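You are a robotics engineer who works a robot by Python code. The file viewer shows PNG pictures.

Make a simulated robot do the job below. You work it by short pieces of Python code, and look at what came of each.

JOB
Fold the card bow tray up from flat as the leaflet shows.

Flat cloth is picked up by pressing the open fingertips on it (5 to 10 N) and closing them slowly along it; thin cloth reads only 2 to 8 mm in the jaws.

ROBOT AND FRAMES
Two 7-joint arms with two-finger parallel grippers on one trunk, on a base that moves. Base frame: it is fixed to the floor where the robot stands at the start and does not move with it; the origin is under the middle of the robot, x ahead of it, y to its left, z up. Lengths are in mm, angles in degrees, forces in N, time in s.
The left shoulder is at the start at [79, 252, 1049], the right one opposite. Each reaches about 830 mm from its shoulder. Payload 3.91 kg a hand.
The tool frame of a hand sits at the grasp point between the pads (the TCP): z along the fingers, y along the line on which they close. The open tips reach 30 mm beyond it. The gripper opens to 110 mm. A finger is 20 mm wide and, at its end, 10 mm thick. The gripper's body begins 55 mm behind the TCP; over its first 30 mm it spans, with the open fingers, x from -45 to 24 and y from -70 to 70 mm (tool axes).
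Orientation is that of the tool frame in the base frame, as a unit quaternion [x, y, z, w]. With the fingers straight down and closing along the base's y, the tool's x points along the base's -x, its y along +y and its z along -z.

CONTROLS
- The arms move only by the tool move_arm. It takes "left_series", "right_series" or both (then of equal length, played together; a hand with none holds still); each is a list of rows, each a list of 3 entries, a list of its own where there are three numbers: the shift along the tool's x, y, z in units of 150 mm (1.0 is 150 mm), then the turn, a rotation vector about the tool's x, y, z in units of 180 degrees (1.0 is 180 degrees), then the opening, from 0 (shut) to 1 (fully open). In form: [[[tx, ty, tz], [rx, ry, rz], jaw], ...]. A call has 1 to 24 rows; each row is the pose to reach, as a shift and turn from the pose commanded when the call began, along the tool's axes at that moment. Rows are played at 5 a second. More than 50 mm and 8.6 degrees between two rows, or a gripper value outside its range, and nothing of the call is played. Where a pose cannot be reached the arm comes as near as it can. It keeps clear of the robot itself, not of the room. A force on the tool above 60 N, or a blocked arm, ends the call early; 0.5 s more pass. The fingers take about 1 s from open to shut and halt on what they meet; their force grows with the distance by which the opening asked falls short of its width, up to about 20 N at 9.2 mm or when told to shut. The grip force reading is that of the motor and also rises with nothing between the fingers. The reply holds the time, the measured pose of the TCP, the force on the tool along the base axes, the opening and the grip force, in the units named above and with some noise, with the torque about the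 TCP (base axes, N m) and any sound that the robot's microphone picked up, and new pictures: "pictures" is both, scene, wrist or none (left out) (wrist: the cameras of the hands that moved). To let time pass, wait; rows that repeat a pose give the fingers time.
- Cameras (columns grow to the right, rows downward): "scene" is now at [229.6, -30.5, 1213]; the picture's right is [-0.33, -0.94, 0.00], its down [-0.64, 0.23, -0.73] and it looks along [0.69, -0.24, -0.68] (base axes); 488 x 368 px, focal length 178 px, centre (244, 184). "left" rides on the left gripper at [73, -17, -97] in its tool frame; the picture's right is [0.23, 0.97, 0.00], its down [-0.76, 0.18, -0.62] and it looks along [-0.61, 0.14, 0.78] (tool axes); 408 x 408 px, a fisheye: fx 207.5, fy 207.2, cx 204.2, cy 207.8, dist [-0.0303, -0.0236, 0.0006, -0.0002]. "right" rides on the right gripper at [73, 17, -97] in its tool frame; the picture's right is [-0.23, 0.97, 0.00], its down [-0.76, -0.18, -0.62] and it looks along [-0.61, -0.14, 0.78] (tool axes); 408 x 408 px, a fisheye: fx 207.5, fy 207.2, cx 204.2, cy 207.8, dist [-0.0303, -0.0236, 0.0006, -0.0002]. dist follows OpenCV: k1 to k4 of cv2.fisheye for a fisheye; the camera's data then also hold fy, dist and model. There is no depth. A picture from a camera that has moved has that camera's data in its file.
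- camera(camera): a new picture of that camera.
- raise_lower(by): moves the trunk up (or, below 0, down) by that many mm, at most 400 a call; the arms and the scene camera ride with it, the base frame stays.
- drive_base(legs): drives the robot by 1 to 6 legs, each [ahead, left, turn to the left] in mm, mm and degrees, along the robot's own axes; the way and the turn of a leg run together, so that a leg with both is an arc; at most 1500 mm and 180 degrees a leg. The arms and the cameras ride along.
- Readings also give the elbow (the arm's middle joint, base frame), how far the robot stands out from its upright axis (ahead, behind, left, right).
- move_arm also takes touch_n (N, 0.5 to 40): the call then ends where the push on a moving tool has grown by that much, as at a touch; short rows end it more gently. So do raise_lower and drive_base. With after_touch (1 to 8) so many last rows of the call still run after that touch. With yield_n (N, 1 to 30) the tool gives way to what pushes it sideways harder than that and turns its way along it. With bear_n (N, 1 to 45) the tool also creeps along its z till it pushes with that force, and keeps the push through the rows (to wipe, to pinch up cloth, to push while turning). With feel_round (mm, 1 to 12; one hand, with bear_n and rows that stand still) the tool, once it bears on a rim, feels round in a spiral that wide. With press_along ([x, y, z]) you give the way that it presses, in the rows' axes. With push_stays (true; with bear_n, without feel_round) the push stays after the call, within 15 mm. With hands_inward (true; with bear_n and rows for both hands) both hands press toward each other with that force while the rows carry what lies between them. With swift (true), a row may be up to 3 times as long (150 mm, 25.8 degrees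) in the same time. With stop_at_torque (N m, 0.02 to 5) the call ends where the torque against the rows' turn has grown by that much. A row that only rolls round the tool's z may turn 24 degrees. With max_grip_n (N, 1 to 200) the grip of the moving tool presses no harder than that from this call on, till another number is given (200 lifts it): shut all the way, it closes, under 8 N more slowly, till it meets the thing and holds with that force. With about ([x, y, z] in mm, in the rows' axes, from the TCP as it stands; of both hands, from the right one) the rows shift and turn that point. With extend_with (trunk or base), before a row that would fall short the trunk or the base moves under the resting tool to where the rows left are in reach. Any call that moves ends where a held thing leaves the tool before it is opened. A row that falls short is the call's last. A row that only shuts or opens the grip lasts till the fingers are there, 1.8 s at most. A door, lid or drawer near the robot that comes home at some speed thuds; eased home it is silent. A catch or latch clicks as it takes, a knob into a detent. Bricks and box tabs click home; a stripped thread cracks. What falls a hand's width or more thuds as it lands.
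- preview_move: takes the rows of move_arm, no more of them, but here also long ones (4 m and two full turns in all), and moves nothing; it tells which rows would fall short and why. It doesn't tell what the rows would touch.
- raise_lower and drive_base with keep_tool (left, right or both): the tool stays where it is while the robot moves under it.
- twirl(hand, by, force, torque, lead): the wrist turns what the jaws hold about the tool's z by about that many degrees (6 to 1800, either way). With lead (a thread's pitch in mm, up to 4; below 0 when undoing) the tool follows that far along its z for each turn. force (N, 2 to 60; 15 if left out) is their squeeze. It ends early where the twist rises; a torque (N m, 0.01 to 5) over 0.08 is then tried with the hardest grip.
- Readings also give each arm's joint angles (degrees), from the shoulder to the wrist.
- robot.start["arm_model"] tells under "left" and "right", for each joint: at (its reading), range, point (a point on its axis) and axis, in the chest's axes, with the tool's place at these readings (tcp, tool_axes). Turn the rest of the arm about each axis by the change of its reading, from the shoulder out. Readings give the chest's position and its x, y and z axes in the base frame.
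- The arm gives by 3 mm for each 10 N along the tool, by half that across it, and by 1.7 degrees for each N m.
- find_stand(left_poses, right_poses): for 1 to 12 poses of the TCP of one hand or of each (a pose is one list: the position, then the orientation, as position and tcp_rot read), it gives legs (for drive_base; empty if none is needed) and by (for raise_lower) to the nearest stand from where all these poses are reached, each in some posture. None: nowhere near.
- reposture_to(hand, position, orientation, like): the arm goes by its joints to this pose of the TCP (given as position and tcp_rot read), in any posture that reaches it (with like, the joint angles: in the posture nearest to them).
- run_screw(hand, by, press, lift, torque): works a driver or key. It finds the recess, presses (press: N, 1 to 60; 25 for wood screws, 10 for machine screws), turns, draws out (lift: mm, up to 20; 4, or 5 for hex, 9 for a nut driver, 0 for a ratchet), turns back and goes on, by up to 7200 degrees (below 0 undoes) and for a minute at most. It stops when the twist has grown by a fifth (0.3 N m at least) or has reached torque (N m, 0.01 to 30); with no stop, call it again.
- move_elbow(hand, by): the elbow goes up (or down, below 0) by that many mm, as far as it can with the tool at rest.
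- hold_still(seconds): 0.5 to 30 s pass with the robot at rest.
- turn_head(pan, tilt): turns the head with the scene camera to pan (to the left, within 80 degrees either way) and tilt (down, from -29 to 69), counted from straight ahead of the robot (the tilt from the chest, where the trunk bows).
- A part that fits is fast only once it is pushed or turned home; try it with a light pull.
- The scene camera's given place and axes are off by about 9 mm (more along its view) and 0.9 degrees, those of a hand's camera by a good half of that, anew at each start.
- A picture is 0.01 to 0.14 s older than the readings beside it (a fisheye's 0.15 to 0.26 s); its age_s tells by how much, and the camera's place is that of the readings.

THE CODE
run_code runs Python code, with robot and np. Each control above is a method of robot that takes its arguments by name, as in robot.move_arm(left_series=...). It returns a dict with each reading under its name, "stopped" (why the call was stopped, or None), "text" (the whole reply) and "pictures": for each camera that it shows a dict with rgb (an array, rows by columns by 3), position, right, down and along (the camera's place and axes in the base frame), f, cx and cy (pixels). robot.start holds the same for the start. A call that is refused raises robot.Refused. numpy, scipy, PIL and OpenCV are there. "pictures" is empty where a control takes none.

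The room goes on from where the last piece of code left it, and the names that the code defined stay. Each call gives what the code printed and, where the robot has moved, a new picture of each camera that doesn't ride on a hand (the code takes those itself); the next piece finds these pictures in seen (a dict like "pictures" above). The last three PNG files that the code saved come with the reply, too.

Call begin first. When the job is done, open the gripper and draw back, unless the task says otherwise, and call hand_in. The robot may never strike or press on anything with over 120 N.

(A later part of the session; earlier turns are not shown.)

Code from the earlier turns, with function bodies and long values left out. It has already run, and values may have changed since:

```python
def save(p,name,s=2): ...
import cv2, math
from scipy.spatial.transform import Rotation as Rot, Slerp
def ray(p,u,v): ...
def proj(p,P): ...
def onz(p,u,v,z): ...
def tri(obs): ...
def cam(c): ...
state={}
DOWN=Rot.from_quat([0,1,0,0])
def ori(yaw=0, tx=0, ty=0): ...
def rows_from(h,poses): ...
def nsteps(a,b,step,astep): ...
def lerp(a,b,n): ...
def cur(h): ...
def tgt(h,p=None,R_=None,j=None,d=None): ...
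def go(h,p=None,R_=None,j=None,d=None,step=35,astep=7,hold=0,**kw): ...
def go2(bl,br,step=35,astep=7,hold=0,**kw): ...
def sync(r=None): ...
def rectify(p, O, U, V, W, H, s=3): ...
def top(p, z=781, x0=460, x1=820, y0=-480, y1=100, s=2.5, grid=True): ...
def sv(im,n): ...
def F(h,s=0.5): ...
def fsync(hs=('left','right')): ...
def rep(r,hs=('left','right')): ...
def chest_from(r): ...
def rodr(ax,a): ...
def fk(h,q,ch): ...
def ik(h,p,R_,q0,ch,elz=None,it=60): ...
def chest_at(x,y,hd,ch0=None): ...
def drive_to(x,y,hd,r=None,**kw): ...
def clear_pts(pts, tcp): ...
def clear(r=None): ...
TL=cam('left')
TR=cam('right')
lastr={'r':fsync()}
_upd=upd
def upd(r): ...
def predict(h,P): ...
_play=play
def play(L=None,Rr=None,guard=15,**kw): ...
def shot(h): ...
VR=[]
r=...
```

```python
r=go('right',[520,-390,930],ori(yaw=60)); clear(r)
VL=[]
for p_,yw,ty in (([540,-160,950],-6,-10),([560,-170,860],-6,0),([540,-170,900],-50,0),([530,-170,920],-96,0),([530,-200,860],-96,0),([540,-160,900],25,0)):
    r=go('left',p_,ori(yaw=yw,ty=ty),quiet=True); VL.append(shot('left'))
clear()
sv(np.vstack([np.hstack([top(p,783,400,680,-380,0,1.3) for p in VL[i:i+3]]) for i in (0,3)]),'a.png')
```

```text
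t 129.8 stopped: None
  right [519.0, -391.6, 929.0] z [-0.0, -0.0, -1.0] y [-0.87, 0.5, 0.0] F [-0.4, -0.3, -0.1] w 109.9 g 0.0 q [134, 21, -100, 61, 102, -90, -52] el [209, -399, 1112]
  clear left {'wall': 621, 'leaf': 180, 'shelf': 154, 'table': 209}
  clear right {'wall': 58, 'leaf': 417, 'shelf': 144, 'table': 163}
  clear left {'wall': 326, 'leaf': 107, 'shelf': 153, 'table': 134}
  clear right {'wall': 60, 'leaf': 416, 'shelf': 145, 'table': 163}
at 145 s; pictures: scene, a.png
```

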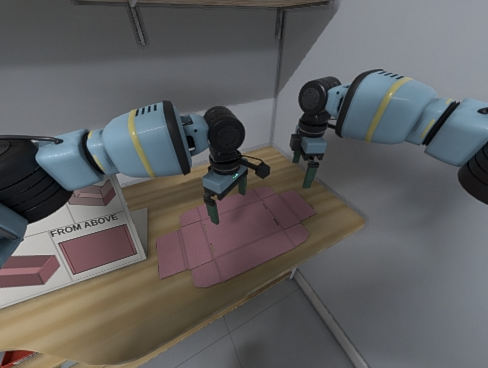

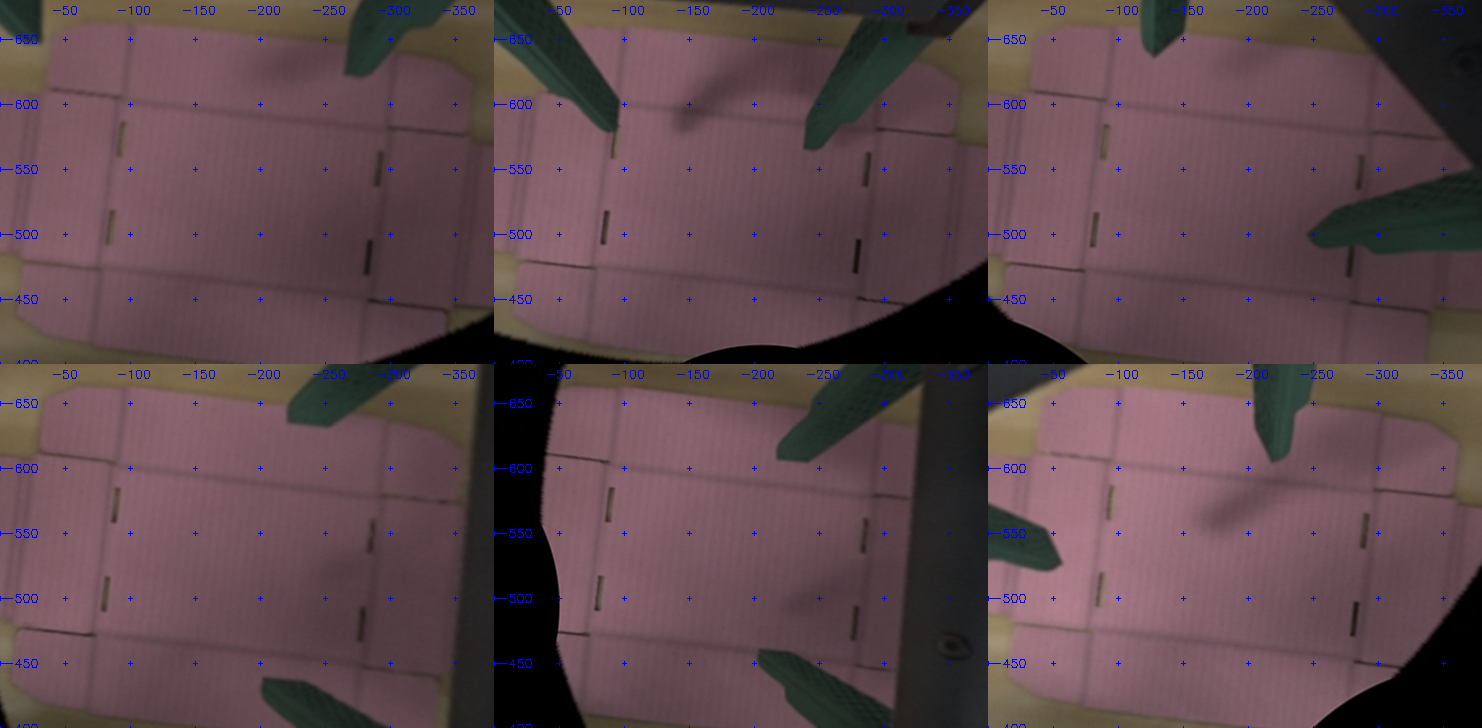

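```python
from scipy.optimize import least_squares
from scipy import ndimage as ndi
slots0=np.array([[575,-90],[507,-83],[553,-287],[485,-279.]])
def slot_px(p,c,z=783):
    s=4;x1=c[0]+28;y1=c[1]+22
    im=rectify(p,[x1,y1,z],[0,-1,0],[-1,0,0],44,56,s).astype(float)
    pk=im[...,0]-im[...,1]; ref=np.percentile(pk,70)
    m=pk<ref*0.6
    lab,n=ndi.label(m)
    best=None
    for k in range(1,n+1):
        vv,uu=np.nonzero(lab==k)
        if vv.min()==0 or uu.min()==0 or vv.max()==m.shape[0]-1 or uu.max()==m.shape[1]-1: continue
        L_=(vv.max()-vv.min())/s;W_=(uu.max()-uu.min())/s
        if 22<L_<31 and 3<W_<12: best=(x1-vv.mean()/s,y1-uu.mean()/s)
    if best is None: return None
    return proj(p,[best[0],best[1],z])[0]
obs=[]
for p in VR+VL+[TL,TR]:
    if 'hand' not in p: continue
    for k,c in enumerate(slots0):
        uv=slot_px(p,c)
        if uv is not None: obs.append((p,k,uv))
print(len(obs))
def corr(p,x):
    q=dict(p);Rc=np.stack([p['right'],p['down'],p['along']],1)
    q['position']=p['position']+Rc@x[:3]; Rn=Rc@Rot.from_rotvec(np.radians(x[3:6])).as_matrix()
    q['right'],q['down'],q['along']=Rn.T; return q
def res(x):
    o=[]
    for p,k,uv in obs:
        c=x[:6] if p['hand']=='left' else x[6:12]
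        o+=list(proj(corr(p,c),[x[12+2*k],x[13+2*k],783.0])[0]-uv)
    return np.r_[np.array(o)/0.4,x[:3]/5,x[3:6]/0.6,x[6:9]/5,x[9:12]/0.6]
sol=least_squares(res,np.r_[np.zeros(12),slots0.ravel()],loss='soft_l1')
CAL={'left':sol.x[:6],'right':sol.x[6:12]}; slots=sol.x[12:].reshape(4,2)
print(np.round(sol.x[:12],2).tolist(),slots,np.sqrt(np.mean((res(sol.x)[:-12]*0.4)**2)))
print(np.linalg.norm(slots[0]-slots[2]),np.linalg.norm(slots[1]-slots[3]),np.linalg.norm(slots[0]-slots[1]),np.linalg.norm(slots[2]-slots[3]))
C0=slots.mean(0); bv=(slots[0]+slots[1]-slots[2]-slots[3]); yaw0=math.degrees(math.atan2(-bv[0],bv[1])); print(C0,yaw0)
tray=dict(c=C0.copy(),yaw=yaw0)
def T(a,b,z=0):
    c,s=math.cos(math.radians(tray['yaw'])),math.sin(math.radians(tray['yaw']))
    return np.array([tray['c'][0]+c*a-s*b,tray['c'][1]+s*a+c*b,780+z])
def Tinv(P):
    c,s=math.cos(math.radians(tray['yaw'])),math.sin(math.radians(tray['yaw'])); d=np.array(P,float)-[tray['c'][0],tray['c'][1],780]
    return np.array([c*d[0]+s*d[1],-s*d[0]+c*d[1],d[2]])
def ttop(p,z=3,a0=-150,a1=150,b0=-260,b1=260,s=3,g=20):
    O_=T(a1,b1,z); im=rectify(p,O_,T(0,-1)-T(0,0),T(-1,0)-T(0,0),b1-b0,a1-a0,s).copy()
    for a in range(int(np.ceil(a0/g))*g,int(a1)+1,g):
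        v=int(round((a1-a)*s)); cv2.putText(im,str(a),(2,v+4),0,0.38,(255,255,0),1)
        for b in range(int(np.ceil(b0/g))*g,int(b1)+1,g):
            cv2.drawMarker(im,(int(round((b1-b)*s)),v),(0,0,255),0,5,1)
    for b in range(int(np.ceil(b0/g))*g,int(b1)+1,g): cv2.putText(im,str(b),(int((b1-b)*s)-12,12),0,0.38,(255,255,0),1)
    return im
_shot=shot
def shot(h): return corr(_shot(h),CAL[h])
sv(ttop(corr(VR[0],CAL['right'])),'a.png'); sv(ttop(corr(VL[0],CAL['left'])),'b.png')
```

```text
44
[-0.43, 1.13, -4.74, -0.59, 0.51, 0.65, 1.76, -4.23, -8.68, 0.3, 0.0, 0.59] [[ 575.3  -88. ]
 [ 505.8  -79.6]
 [ 550.1 -288.9]
 [ 480.8 -280.7]] 0.49080277342030715
202.44090831572925 202.59243891169575 70.02420083919847 69.76342631720304
[ 528.  -184.3] -7.117019061279592
at 145 s; pictures: a.png, b.png
```

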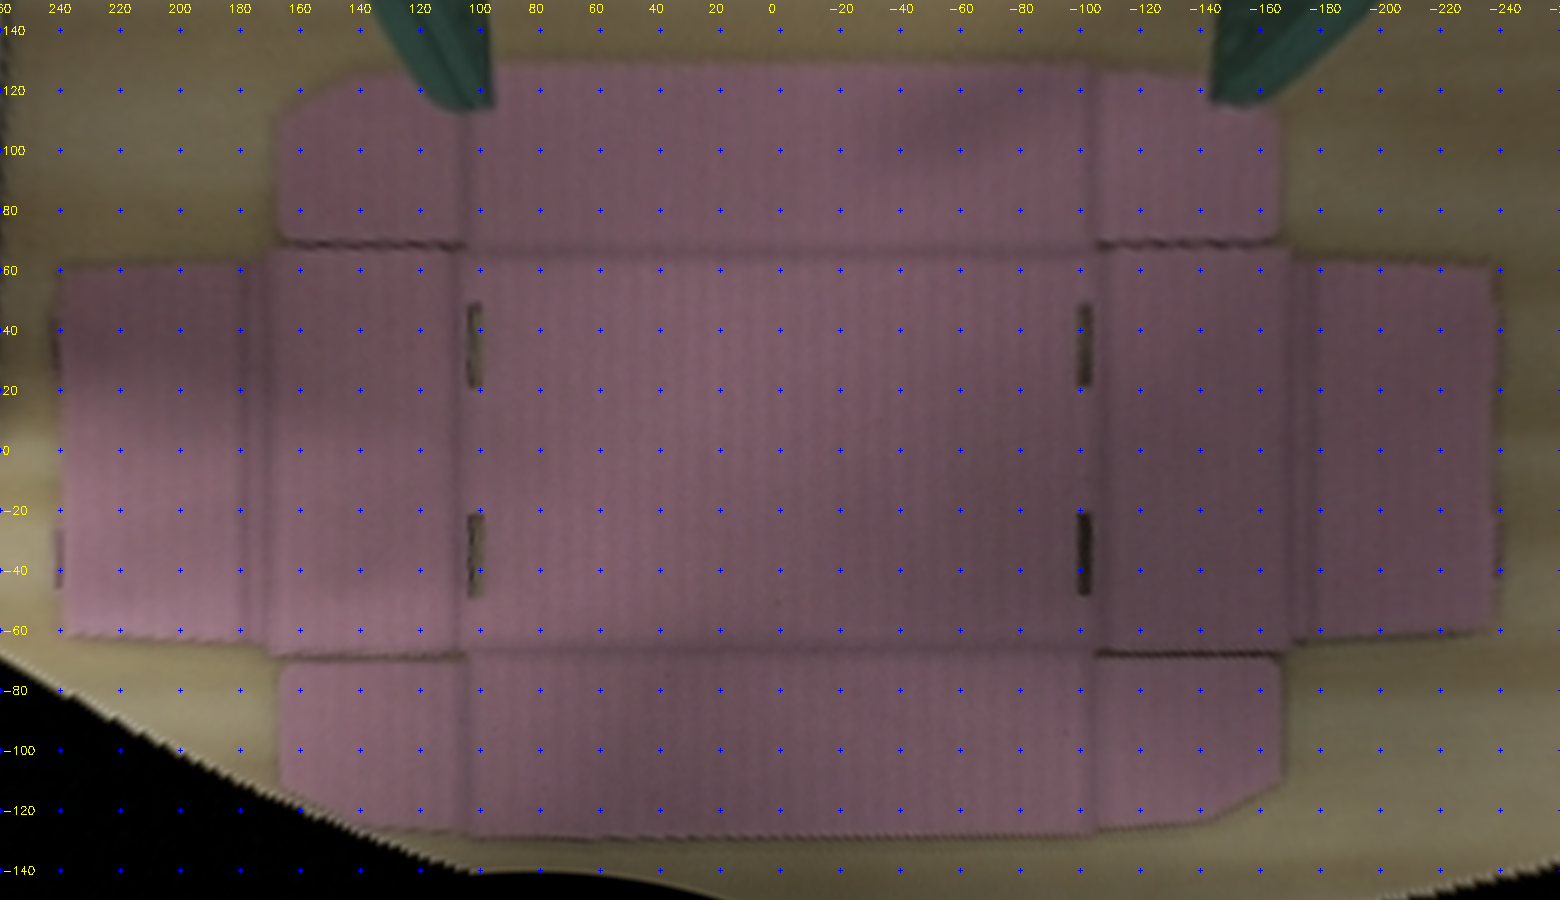

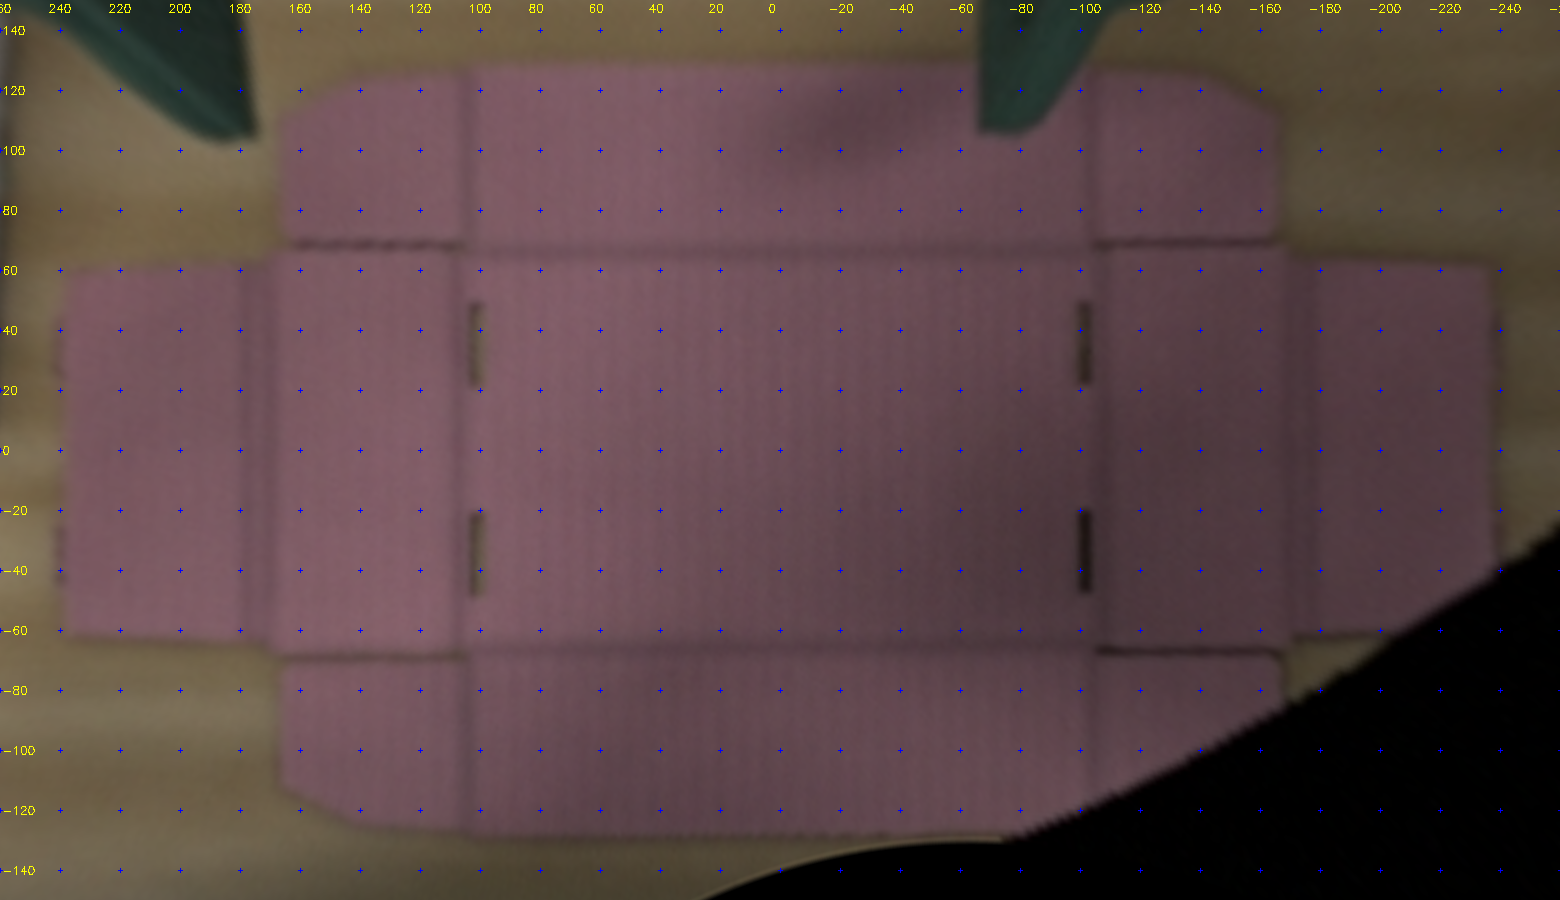

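```python
def TO(yaw=0,ta=0,tb=0):
    # orientation in tray frame. yaw about z; ta: hand's top leans toward +a ; tb: hand's top leans toward +b
    return Rot.from_euler('z',tray['yaw'],degrees=True)*Rot.from_euler('x',-tb,degrees=True)*Rot.from_euler('y',ta,degrees=True)*Rot.from_euler('z',yaw,degrees=True)*DOWN
def tcp_for(P,R_,loc): return np.array(P,float)-R_.apply(loc)
def tipof(h,loc=(0,0,30)): return Tinv(state[h]['p']+state[h]['R'].apply(loc))
RL=TO(-90,0,20); print(RL.as_matrix())
go('left',tcp_for(T(0,70,60),RL,[0,0,30]),RL,j=0.85,hold=2); fsync(['left'])
go('left',tcp_for(T(0,70,12),RL,[0,0,30]),hold=2,step=15,quiet=True)
for z in (8,6,5,4,3,2,1,0,-1):
    r=go('left',tcp_for(T(0,70,z),RL,[0,0,30]),hold=3,quiet=True); print(z,tipof('left'),r['left_contact_force'],r['left_wrist_torque'])
    if r['left_contact_force'][2]>12: break
RR=TO(90,-2.5,0); print(RR.as_matrix())
# outer (near) finger pad is at tool y=+55
r=go('right',tcp_for(T(-138,-45,80),RR,[0,55,30]),RR,j=1,hold=2); clear(r)
```

```text
[[ 0.1  1.  -0. ]
 [ 0.9 -0.1 -0.3]
 [-0.3 -0.  -0.9]]
t 149.1 stopped: None
  left [538.6, -104.2, 869.6] z [-0.04, -0.33, -0.94] y [0.99, -0.12, -0.0] F [0.0, -0.1, 0.0] w 94.0 g 0.0 q [121, 36, -88, 108, 86, -71, 8] el [592, 265, 1045]
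8 [-0.8 71.6  6.2] [-0.3, 0.0, -0.2] [-0.03, -0.02, 0.02]
6 [-0.5 70.6  6.5] [0.0, 1.1, 3.4] [0.02, 0.01, 0.01]
5 [-0.5 70.6  6.5] [0.6, 0.7, 4.2] [0.03, 0.02, 0.04]
4 [-0.6 70.6  6.4] [-0.4, 1.8, 3.8] [0.06, 0.06, 0.04]
3 [-0.6 70.6  6.4] [0.4, 0.8, 8.2] [0.01, 0.01, -0.02]
2 [-0.6 70.6  6.3] [-0.1, 1.7, 9.3] [0.07, 0.05, -0.02]
1 [-0.6 70.6  6.3] [-0.3, 2.3, 13.5] [0.1, 0.07, 0.02]
[[-0.1 -1.   0. ]
 [-1.   0.1 -0. ]
 [-0.  -0.  -1. ]]
t 159.5 stopped: None
  right [436.9, -219.8, 890.5] z [0.05, -0.0, -1.0] y [-0.99, 0.13, -0.05] F [0.1, 0.4, -0.4] w 109.9 g 0.0 q [134, 25, -99, 104, 97, -81, -37] el [195, -414, 1113]
  clear left {'wall': 411, 'leaf': 69, 'shelf': 195, 'table': 46}
  clear right {'wall': 45, 'leaf': 297, 'shelf': 248, 'table': 127}
at 160 s; pictures: scene
```

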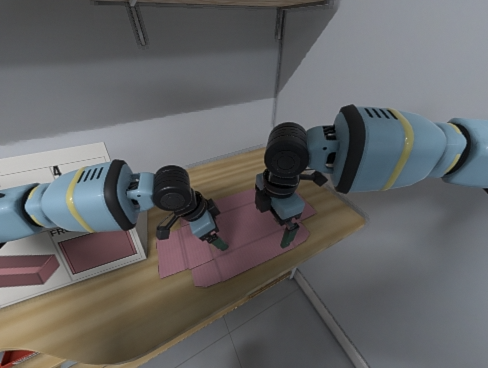

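```python
PADR=[0,55,30]
fsync(['right'])
go('right',tcp_for(T(-138,-45,8),RR,PADR),hold=3,step=15,quiet=True)
for z in (4,2,1,0,-1,-2):
    r=go('right',tcp_for(T(-138,-45,z),RR,PADR),hold=3,quiet=True); print(z,tipof('right',PADR),r['right_contact_force'],r['right_wrist_torque'])
    if r['right_contact_force'][2]>2: break
```

```text
4 [-138.9  -44.3    3.9] [-0.1, -0.5, 0.5] [-0.05, -0.02, 0.02]
2 [-138.4  -44.8    2.2] [0.1, 0.1, 1.1] [-0.01, 0.03, -0.03]
1 [-137.4  -45.2    1.5] [0.2, 0.5, 0.3] [-0.03, 0.01, -0.02]
0 [-137.5  -45.1    1.5] [-1.3, -0.9, 1.3] [-0.02, 0.0, 0.0]
-1 [-138.3  -44.5    0.7] [0.5, 0.1, 2.4] [0.01, 0.1, 0.0]
at 166 s; pictures: scene
```

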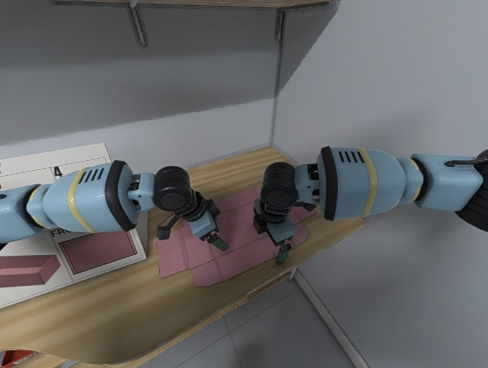

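```python
def Ft(r,h):
    return Rot.from_euler('z',-tray['yaw'],degrees=True).apply(r[h+'_contact_force'])
for a in (-133,-131,-130,-129,-128,-127,-126,-125,-124):
    r=go('right',tcp_for(T(a,-45,-0.5),RR,PADR),hold=3,quiet=True); print(a,tipof('right',PADR),Ft(r,'right'),Ft(r,'left'),r['right_width'])
    if Ft(r,'right')[0]<-4: break
A=shot('left');B=shot('right')
def both(A,B,n='a.png',s=2):
    ims=[cv2.resize(p['rgb'][::-1,::-1],None,fx=s,fy=s,interpolation=cv2.INTER_CUBIC) for p in (A,B)]
    sv(np.hstack(ims),n)
both(A,B)
```

```text
-133 [-134.9  -44.4   -0.3] [-2.  -0.9  2.5] [ 0.6 -0.6 12.8] 109.9
-131 [-132.1  -43.     0.4] [-1.4  0.1  2.3] [ 0.9 -0.8 11. ] 109.9
-130 [-131.1  -45.     1. ] [-1.2  1.2  1.3] [-0.  -0.8 12.5] 109.9
-129 [-128.9  -45.     0.8] [ 0.8 -0.5  2.4] [ 0.7 -1.  13.8] 109.8
-128 [-128.9  -45.     0.9] [-0.9  1.3  1.7] [ 0.2  0.4 12.2] 110.1
-127 [-128.5  -46.1    0.3] [-2.6 -0.9  0.3] [-0.2 -0.6 11. ] 110.1
-126 [-128.1  -45.3    0.4] [-4.4 -2.1  0.1] [ 1.1  1.2 12.2] 110.1
at 174 s; pictures: scene, a.png
```

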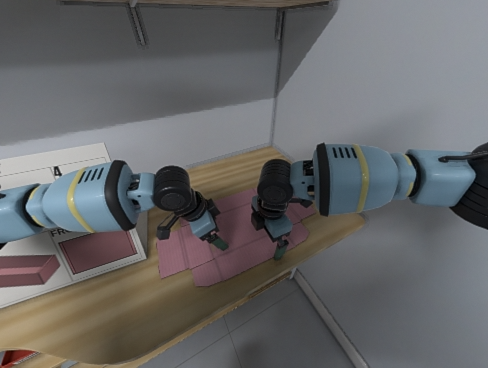

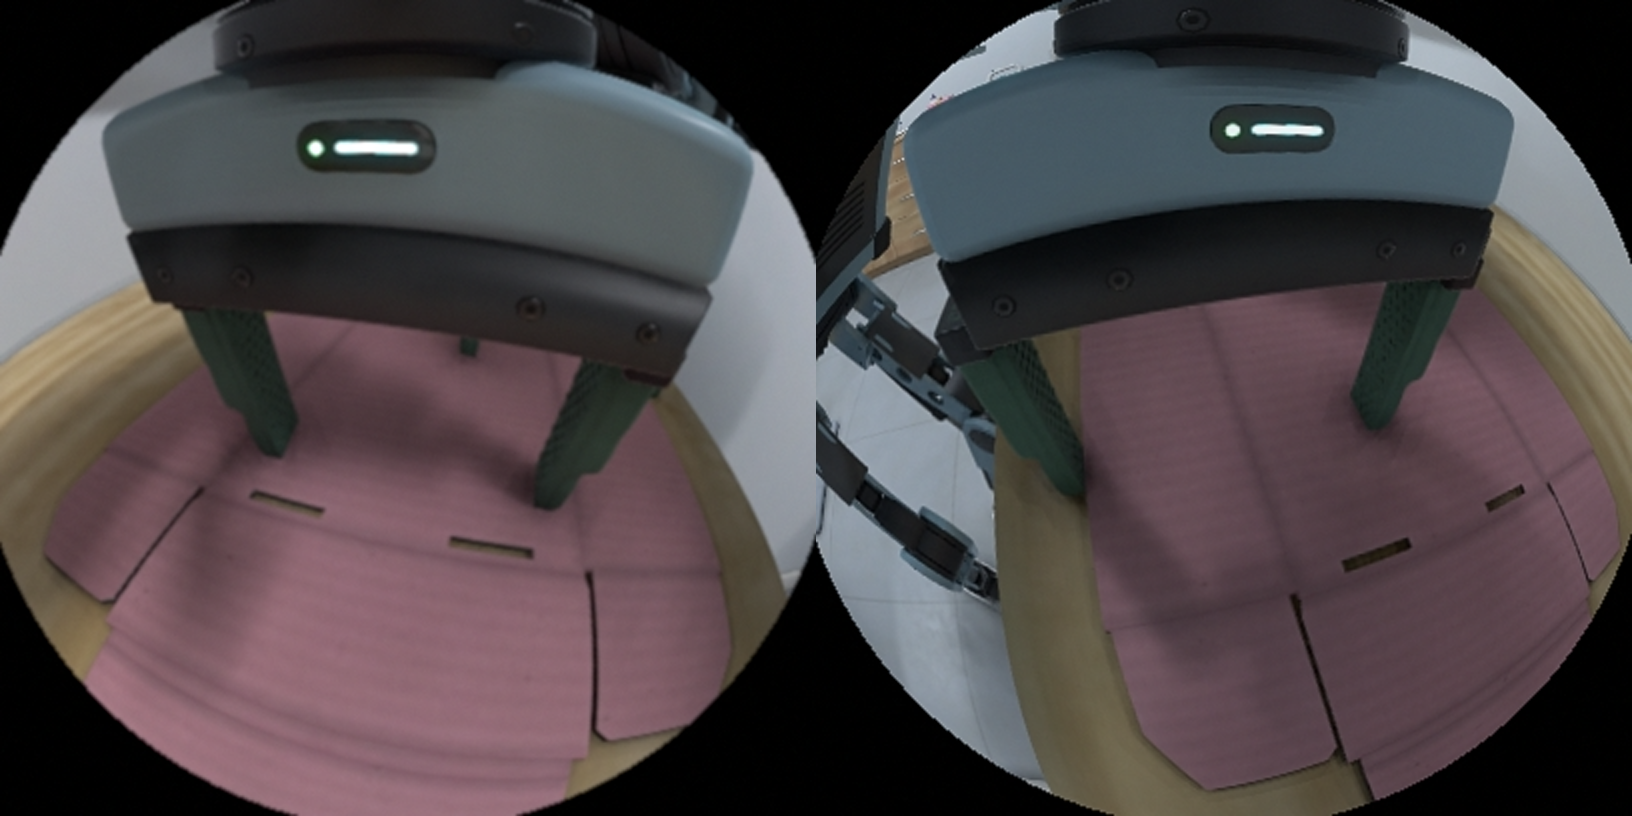

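```python
go('left',tcp_for(T(0,70,-2),RL,[0,0,30]),hold=2,quiet=True)
def arcpt(th,inter=2.5,dz=-0.5):
    t=math.radians(th); return 66.5+62*math.cos(t)+1.5*math.sin(t)-inter, 62*math.sin(t)+dz
for th in (3,6,10,15,20):
    a,z=arcpt(th)
    r=go('right',tcp_for(T(-a,-45,z),RR,PADR),step=2,hold=2,quiet=True); print(th,tipof('right',PADR),Ft(r,'right'),Ft(r,'left'),r['right_width'])
A=shot('left');B=shot('right');both(A,B)
```

```text
3 [-127.2  -46.     2.7] [-3.1  0.5 -1.3] [ 2.3  2.3 15.9] 110.1
6 [-126.6  -44.5    6.6] [-0.4 -0.5  0.6] [ 2.2  1.8 17. ] 110.1
10 [-125.2  -44.8   11. ] [-0.3 -0.3 -0.5] [ 1.5  2.9 16.5] 110.1
15 [-123.6  -45.4   16.1] [-1.   0.1  0. ] [ 1.2  2.1 16.7] 110.1
20 [-123.1  -44.1   21.9] [0.9 0.3 1.1] [ 1.7  1.3 16.1] 110.1
at 181 s; pictures: scene, a.png
```

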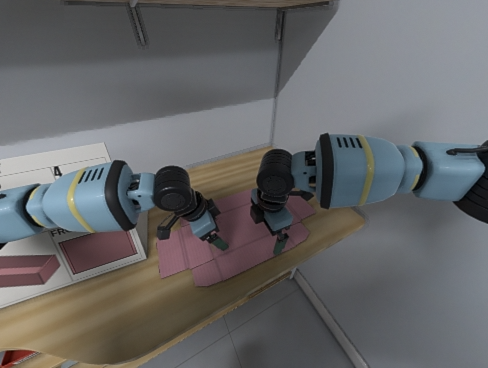

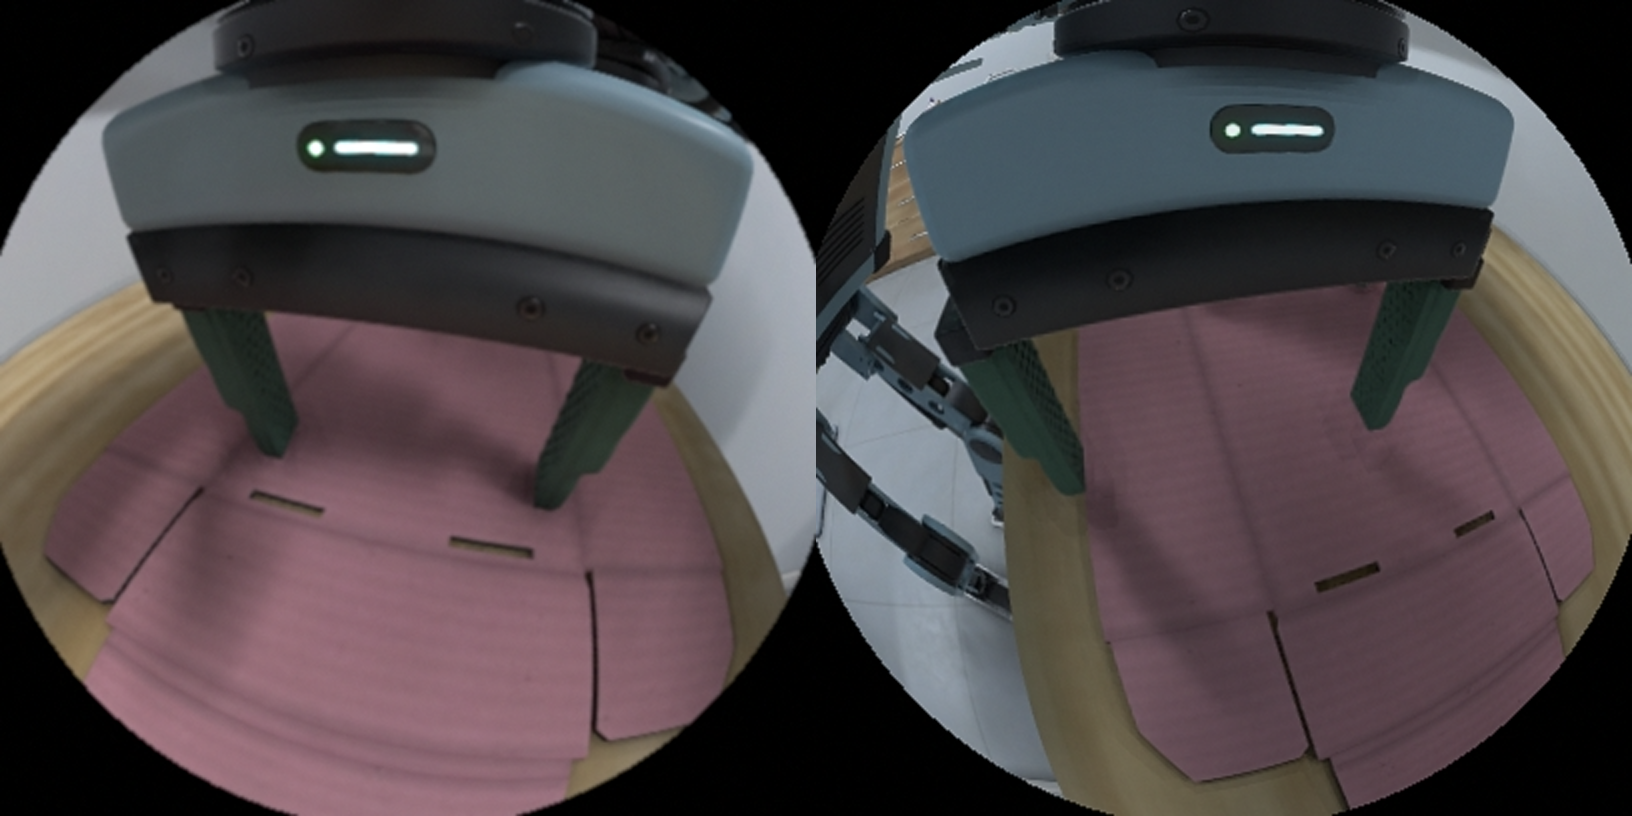

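```python
def Fm(h,s=1.0):
    r=upd(robot.hold_still(seconds=s)); return Ft(r,h)
go('right',tcp_for(T(-136,-45,20),RR,PADR),quiet=True)
go('right',tcp_for(T(-136,-45,5),RR,PADR),step=8,hold=1,quiet=True)
go('right',tcp_for(T(-136,-45,-0.5),RR,PADR),step=3,hold=2,quiet=True); print(tipof('right',PADR),Fm('right'))
go('right',tcp_for(T(-124.5,-45,-0.5),RR,PADR),step=3,hold=2,quiet=True); print(tipof('right',PADR),Fm('right'),Ft(lastr['r'],'left'))
ims=[]
for z in (0.5,1.5,2.5,3.5,4.5,5.5,7):
    r=go('right',tcp_for(T(-124.5,-45,z),RR,PADR),hold=2,quiet=True); print(z,tipof('right',PADR),Ft(r,'right'),Ft(r,'left'),r['right_width'],r['right_wrist_torque'])
    p=cam('right'); ims.append(cv2.resize(p['rgb'][::-1,::-1][200:400,100:280],None,fx=2,fy=2,interpolation=cv2.INTER_CUBIC))
ims.append(ims[0]*0)
sv(np.vstack([np.hstack(ims[:4]),np.hstack(ims[4:8])]),'a.png')
```

```text
[-134.8  -44.8    0.9] [-1.2 -0.2  1.8]
[-127.6  -45.3   -0.4] [-6.1 -0.9  0.4] [ 2.6  2.3 16. ]
0.5 [-127.4  -45.7   -0.2] [-5.7 -1.4 -0.4] [ 2.4  1.8 16.4] 110.1 [0.0, 0.12, 0.08]
1.5 [-127.1  -45.6    1.1] [-5.4 -1.2 -0.5] [ 2.   1.4 15.5] 110.1 [-0.02, 0.15, 0.09]
2.5 [-127.3  -45.2    2.2] [-6.1 -0.7 -0.7] [ 2.3  1.9 15.7] 110.1 [-0.02, 0.15, 0.08]
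3.5 [-126.1  -46.     2.1] [-5.5 -1.1 -1.9] [ 2.3  0.7 16.6] 110.1 [-0.02, 0.09, 0.01]
4.5 [-126.7  -44.8    4.2] [-4.9  0.7 -1.9] [ 2.4  2.  15.6] 110.1 [-0.04, 0.11, 0.03]
5.5 [-126.5  -46.1    4.2] [-5.3 -0.2 -2.7] [ 1.9  1.2 15.6] 110.1 [-0.03, 0.06, 0.0]
7 [-125.5  -45.2    5.6] [-3.8 -1.7 -2.4] [ 2.1  1.  16.5] 110.1 [-0.05, 0.04, 0.11]
at 191 s; pictures: scene, a.png
```

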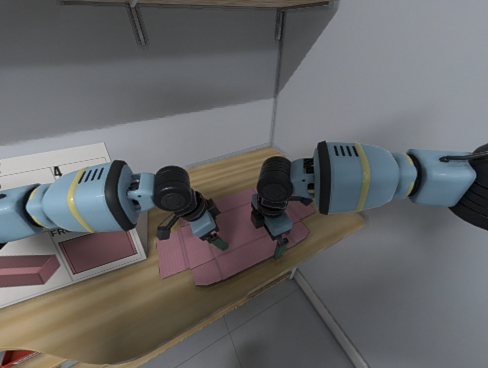

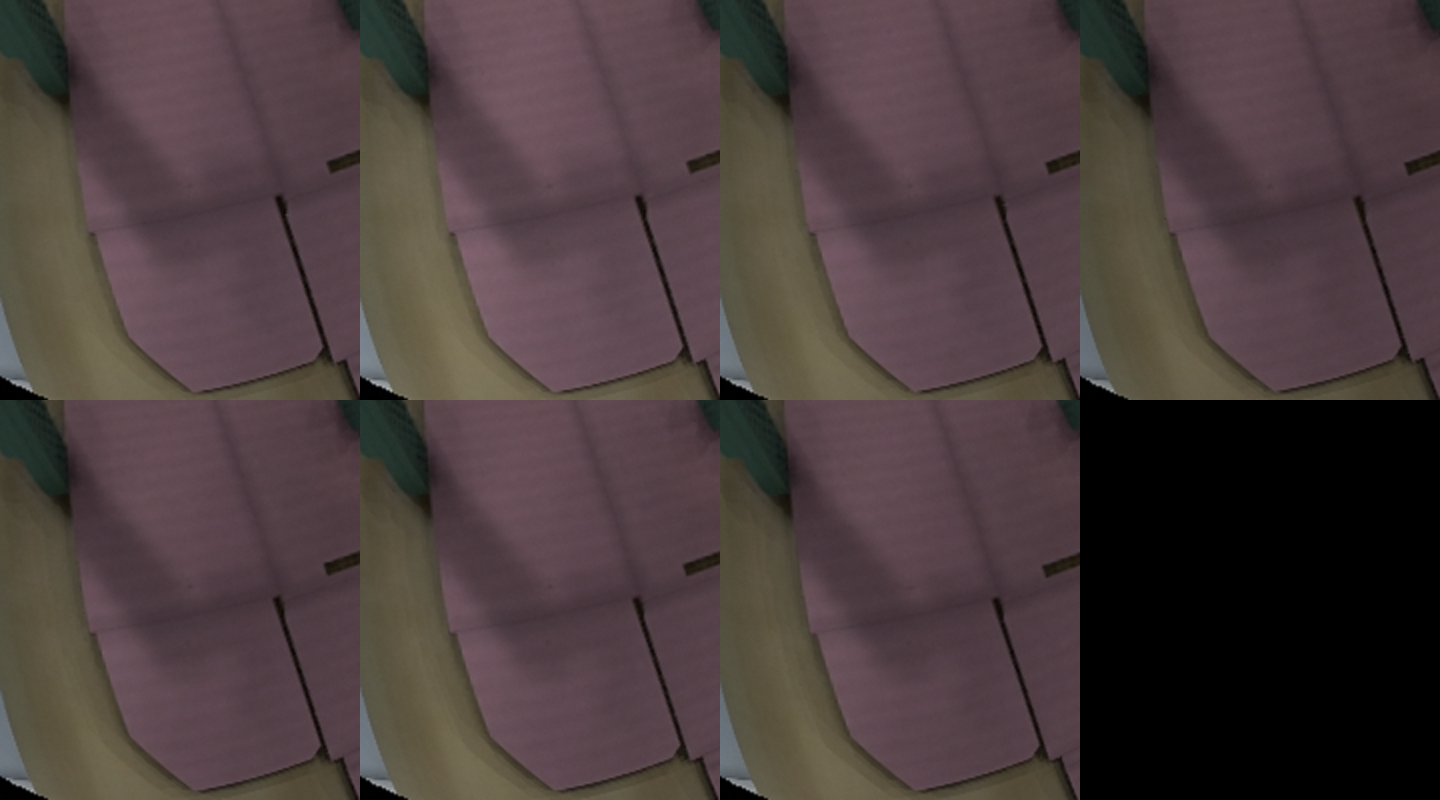

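```python
inter=5.5
r=go('right',tcp_for(T(-122.8,-45,7),RR,PADR),hold=1,quiet=True);print(tipof('right',PADR),Ft(r,'right'),Ft(r,'left'))
for th in (8,10,12,14,17,20):
    a,z=arcpt(th,inter,0.3)
    r=go('right',tcp_for(T(-a,-45,z),RR,PADR),step=1.5,hold=1,quiet=True); f=Ft(r,'right'); print(th,round(inter,1),tipof('right',PADR),f,Ft(r,'left'))
    if f[0]>-1.5: break
    inter+=np.clip((7+f[0])*0.3,-0.7,0.7)
A=shot('left');B=shot('right');both(A,B)
```

```text
[-125.2  -45.3    5.7] [-6.6 -1.8 -0.7] [ 2.3  0.8 15.4]
8 5.5 [-125.7  -45.     8.2] [-5.6 -2.1 -1.7] [ 1.6  1.3 16.5]
10 5.9 [-124.8  -45.3    9. ] [-5.7 -2.7 -1.9] [ 1.8  1.6 16.4]
12 6.3 [-121.9  -46.6   11.8] [-6.1 -2.7 -2.3] [ 4.   0.9 16.1]
14 6.6 [-121.8  -46.4   13.4] [-4.9 -4.1 -2.3] [ 3.5  0.8 15.1]
17 7.2 [-122.3  -46.8   15.9] [-7.2 -2.9 -1.8] [ 3.9  0.5 16.6]
20 7.1 [-120.   -46.6   18.5] [-5.7 -1.6 -2.4] [ 4.   0.2 16.2]
at 198 s; pictures: scene, a.png
```

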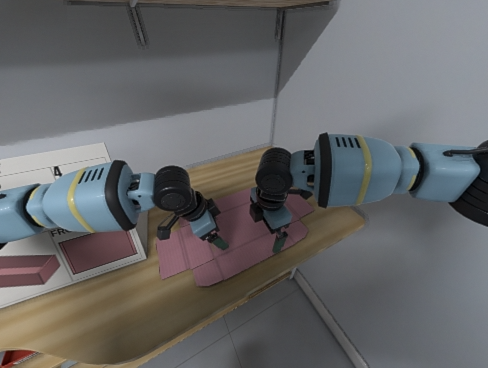

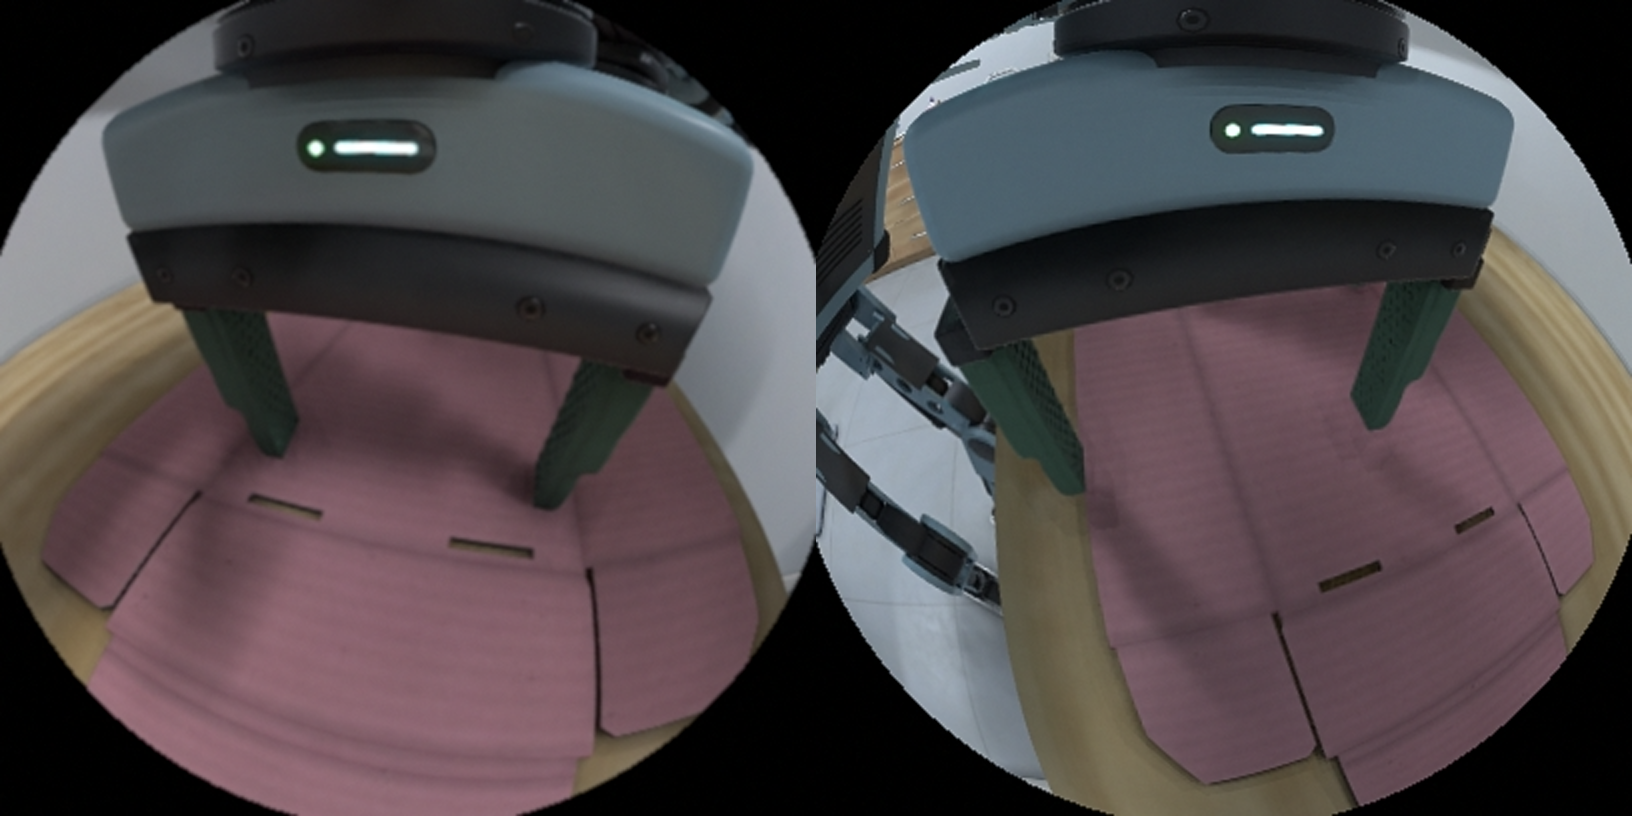

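```python
for th in (24,28,32,36,40,45,50,55,60):
    a,z=arcpt(th,inter,-0.3)
    r=go('right',tcp_for(T(-a,-45,z),RR,PADR),step=2.2,hold=1,quiet=True); f=Ft(r,'right'); print(th,round(inter,1),tipof('right',PADR),f,Ft(r,'left'))
    if f[0]>-1.5: break
    inter+=np.clip((5.5+f[0])*0.3,-0.7,0.7)
A=shot('left');B=shot('right');both(A,B)
```

```text
24 7.5 [-116.9  -44.5   24. ] [ 0.3 -0.3  0. ] [ 3.3 -0.1 16.6]
at 200 s; pictures: scene, a.png
```

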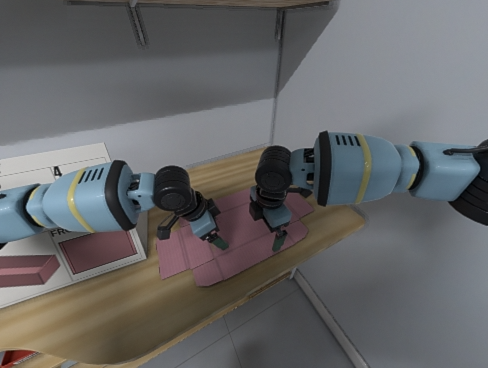

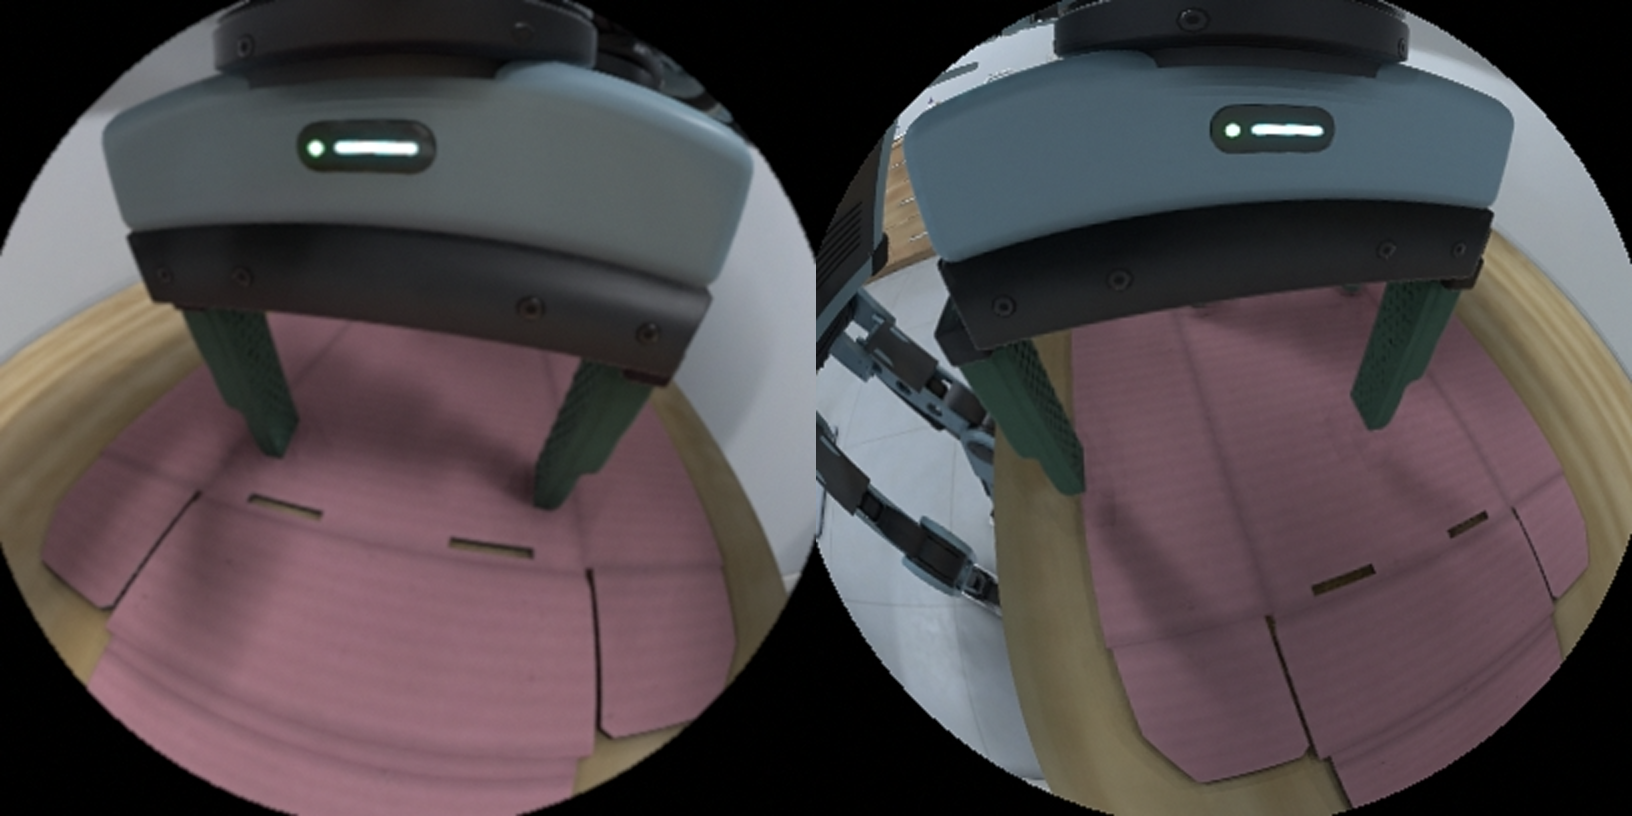

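```python
ang=dict(N=0,F=0,NL=0,NR=0,FL=0,FR=0,L=0,L1=0,L2=0,R=0,R1=0,R2=0)
def model(ang,off=1.5):
    # polygons in tray frame; off = offset toward the inner (top) face
    P={}
    ez=np.array([0,0,1.]);ea=np.array([1.,0,0]);eb=np.array([0,1.,0])
    P['base']=np.array([[a,b,1.5+off] for a,b in ((66.5,107.5),(66.5,-107.5),(-66.5,-107.5),(-66.5,107.5))])
    for i,(sa,sb) in enumerate(((1,1),(-1,1),(1,-1),(-1,-1))):
        P['slot%d'%i]=np.array([[sa*a,sb*b,1.5+off] for a,b in ((21.5,99),(48.5,99),(48.5,103.6),(21.5,103.6))])
    for k,s in (('N',-1),('F',1)):
        t=math.radians(ang[k]);u=s*ea*math.cos(t)+ez*math.sin(t);n=-s*ea*math.sin(t)+ez*math.cos(t);O_=s*66.5*ea+1.5*ez
        P[k]=np.array([O_+u*r+eb*b+n*off for r,b in ((0,104.5),(62,104.5),(62,-104.5),(0,-104.5))])
        for kk,e in (('L',1),('R',-1)):
            f=math.radians(ang[k+kk]);w=e*eb*math.cos(f)+n*math.sin(f);n2=-e*eb*math.sin(f)+n*math.cos(f)
            P[k+kk]=np.array([O_+e*104.5*eb+u*r+w*d+n2*off for r,d in ((2.5,0),(60.5,0),(57.5,36),(44.5,62.5),(6,62.5),(2.5,59))])
    for k,e in (('L',1),('R',-1)):
        O_=e*107.5*eb+1.5*ez;t=0
        for kk,l,w0,w1 in ((k,64,67.5,67.5),(k+'1',6.5,64.5,64.5),(k+'2',60.5,64.5,62)):
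            t+=math.radians(ang[kk]);u=e*eb*math.cos(t)+ez*math.sin(t);n=-e*eb*math.sin(t)+ez*math.cos(t)
            P[kk]=np.array([O_+u*r+ea*a+n*off for r,a in ((0,w0),(l,w1),(l,-w1),(0,-w0))]);O_=O_+u*l
    return P
def TP(P): return np.array([T(*x) for x in np.atleast_2d(P)])
def view(p,target=None,fov=90,n=800,up=(0,0,1),ov=True,A_=None,off=1.5):
    # virtual pinhole view from the same place, looking at target (tray coords)
    tg=T(*target) if target is not None else p['position']+p['along']*100
    al=tg-p['position'];al/=np.linalg.norm(al);rt=np.cross(al,up);rt/=np.linalg.norm(rt);dn=np.cross(al,rt)
    f=n/2/math.tan(math.radians(fov/2));uu,vv=np.meshgrid(np.arange(n),np.arange(n))
    D=al+rt*((uu[...,None]-n/2)/f)+dn*((vv[...,None]-n/2)/f)
    uv=proj(p,p['position']+D.reshape(-1,3)*100).reshape(n,n,2).astype(np.float32)
    im=cv2.remap(p['rgb'],uv[...,0],uv[...,1],cv2.INTER_CUBIC)
    g=np.percentile(im,97); im=np.clip(im.astype(float)*min(2.0,215/g),0,255).astype(np.uint8)
    q=dict(position=p['position'],right=rt,down=dn,along=al,f=f,cx=n/2,cy=n/2,rgb=im.copy())
    if ov:
        for k,poly in model(A_ or ang,off).items():
            W=TP(poly)
            for i in range(len(W)):
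                seg=np.linspace(W[i],W[(i+1)%len(W)],max(2,int(np.linalg.norm(W[i]-W[(i+1)%len(W)])/3)))
                ok=(seg-p['position'])@al>10
                for u,v in proj(q,seg[ok]):
                    if 0<=u<n and 0<=v<n: cv2.circle(im,(int(round(u)),int(round(v))),1,(0,255,255),-1)
    q['ov']=im; return q
def find_slots(p,rng=True):
    out={}
    for i,(sa,sb) in enumerate(((1,1),(-1,1),(1,-1),(-1,-1))):
        s=4;a1=sa*35+28;b1=sb*101.3+20
        im=rectify(p,T(a1,b1,3),T(0,-1)-T(0,0),T(-1,0)-T(0,0),40,56,s).astype(float)
        pk=im[...,0]-im[...,1]; ref=np.percentile(pk,70)
        lab,n=ndi.label(pk<ref*0.6)
        for k in range(1,n+1):
            vv,uu=np.nonzero(lab==k)
            if vv.min()==0 or uu.min()==0 or vv.max()==pk.shape[0]-1 or uu.max()==pk.shape[1]-1: continue
            if 23<(vv.max()-vv.min())/s<31 and 3<(uu.max()-uu.min())/s<10: out[i]=((sa*35,sb*101.3),T(a1-vv.mean()/s,b1-uu.mean()/s)[:2])
    return list(out.values())
def fit_pose(pairs):
    X=np.array([p[0] for p in pairs],float);Y=np.array([p[1] for p in pairs])
    xm,ym=X.mean(0),Y.mean(0);H=(X-xm).T@(Y-ym);t=math.atan2(H[0,1]-H[1,0],H[0,0]+H[1,1])
    Rm=np.array([[math.cos(t),-math.sin(t)],[math.sin(t),math.cos(t)]]);c=ym-Rm@xm
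    tray.update(c=c,yaw=math.degrees(t)); print('tray',c,round(tray['yaw'],2),'n',len(pairs),'res',np.abs(X@Rm.T+c-Y).max().round(1))
fit_pose(find_slots(A)+find_slots(B))
ang['N']=5
sv(np.hstack([view(A,(-70,110,3),80)['ov'],view(B,(-80,-110,3),80)['ov']]),'a.png')
```

```text
tray [ 532.  -185.4] -5.87 n 4 res 0.6
at 200 s; pictures: a.png
```

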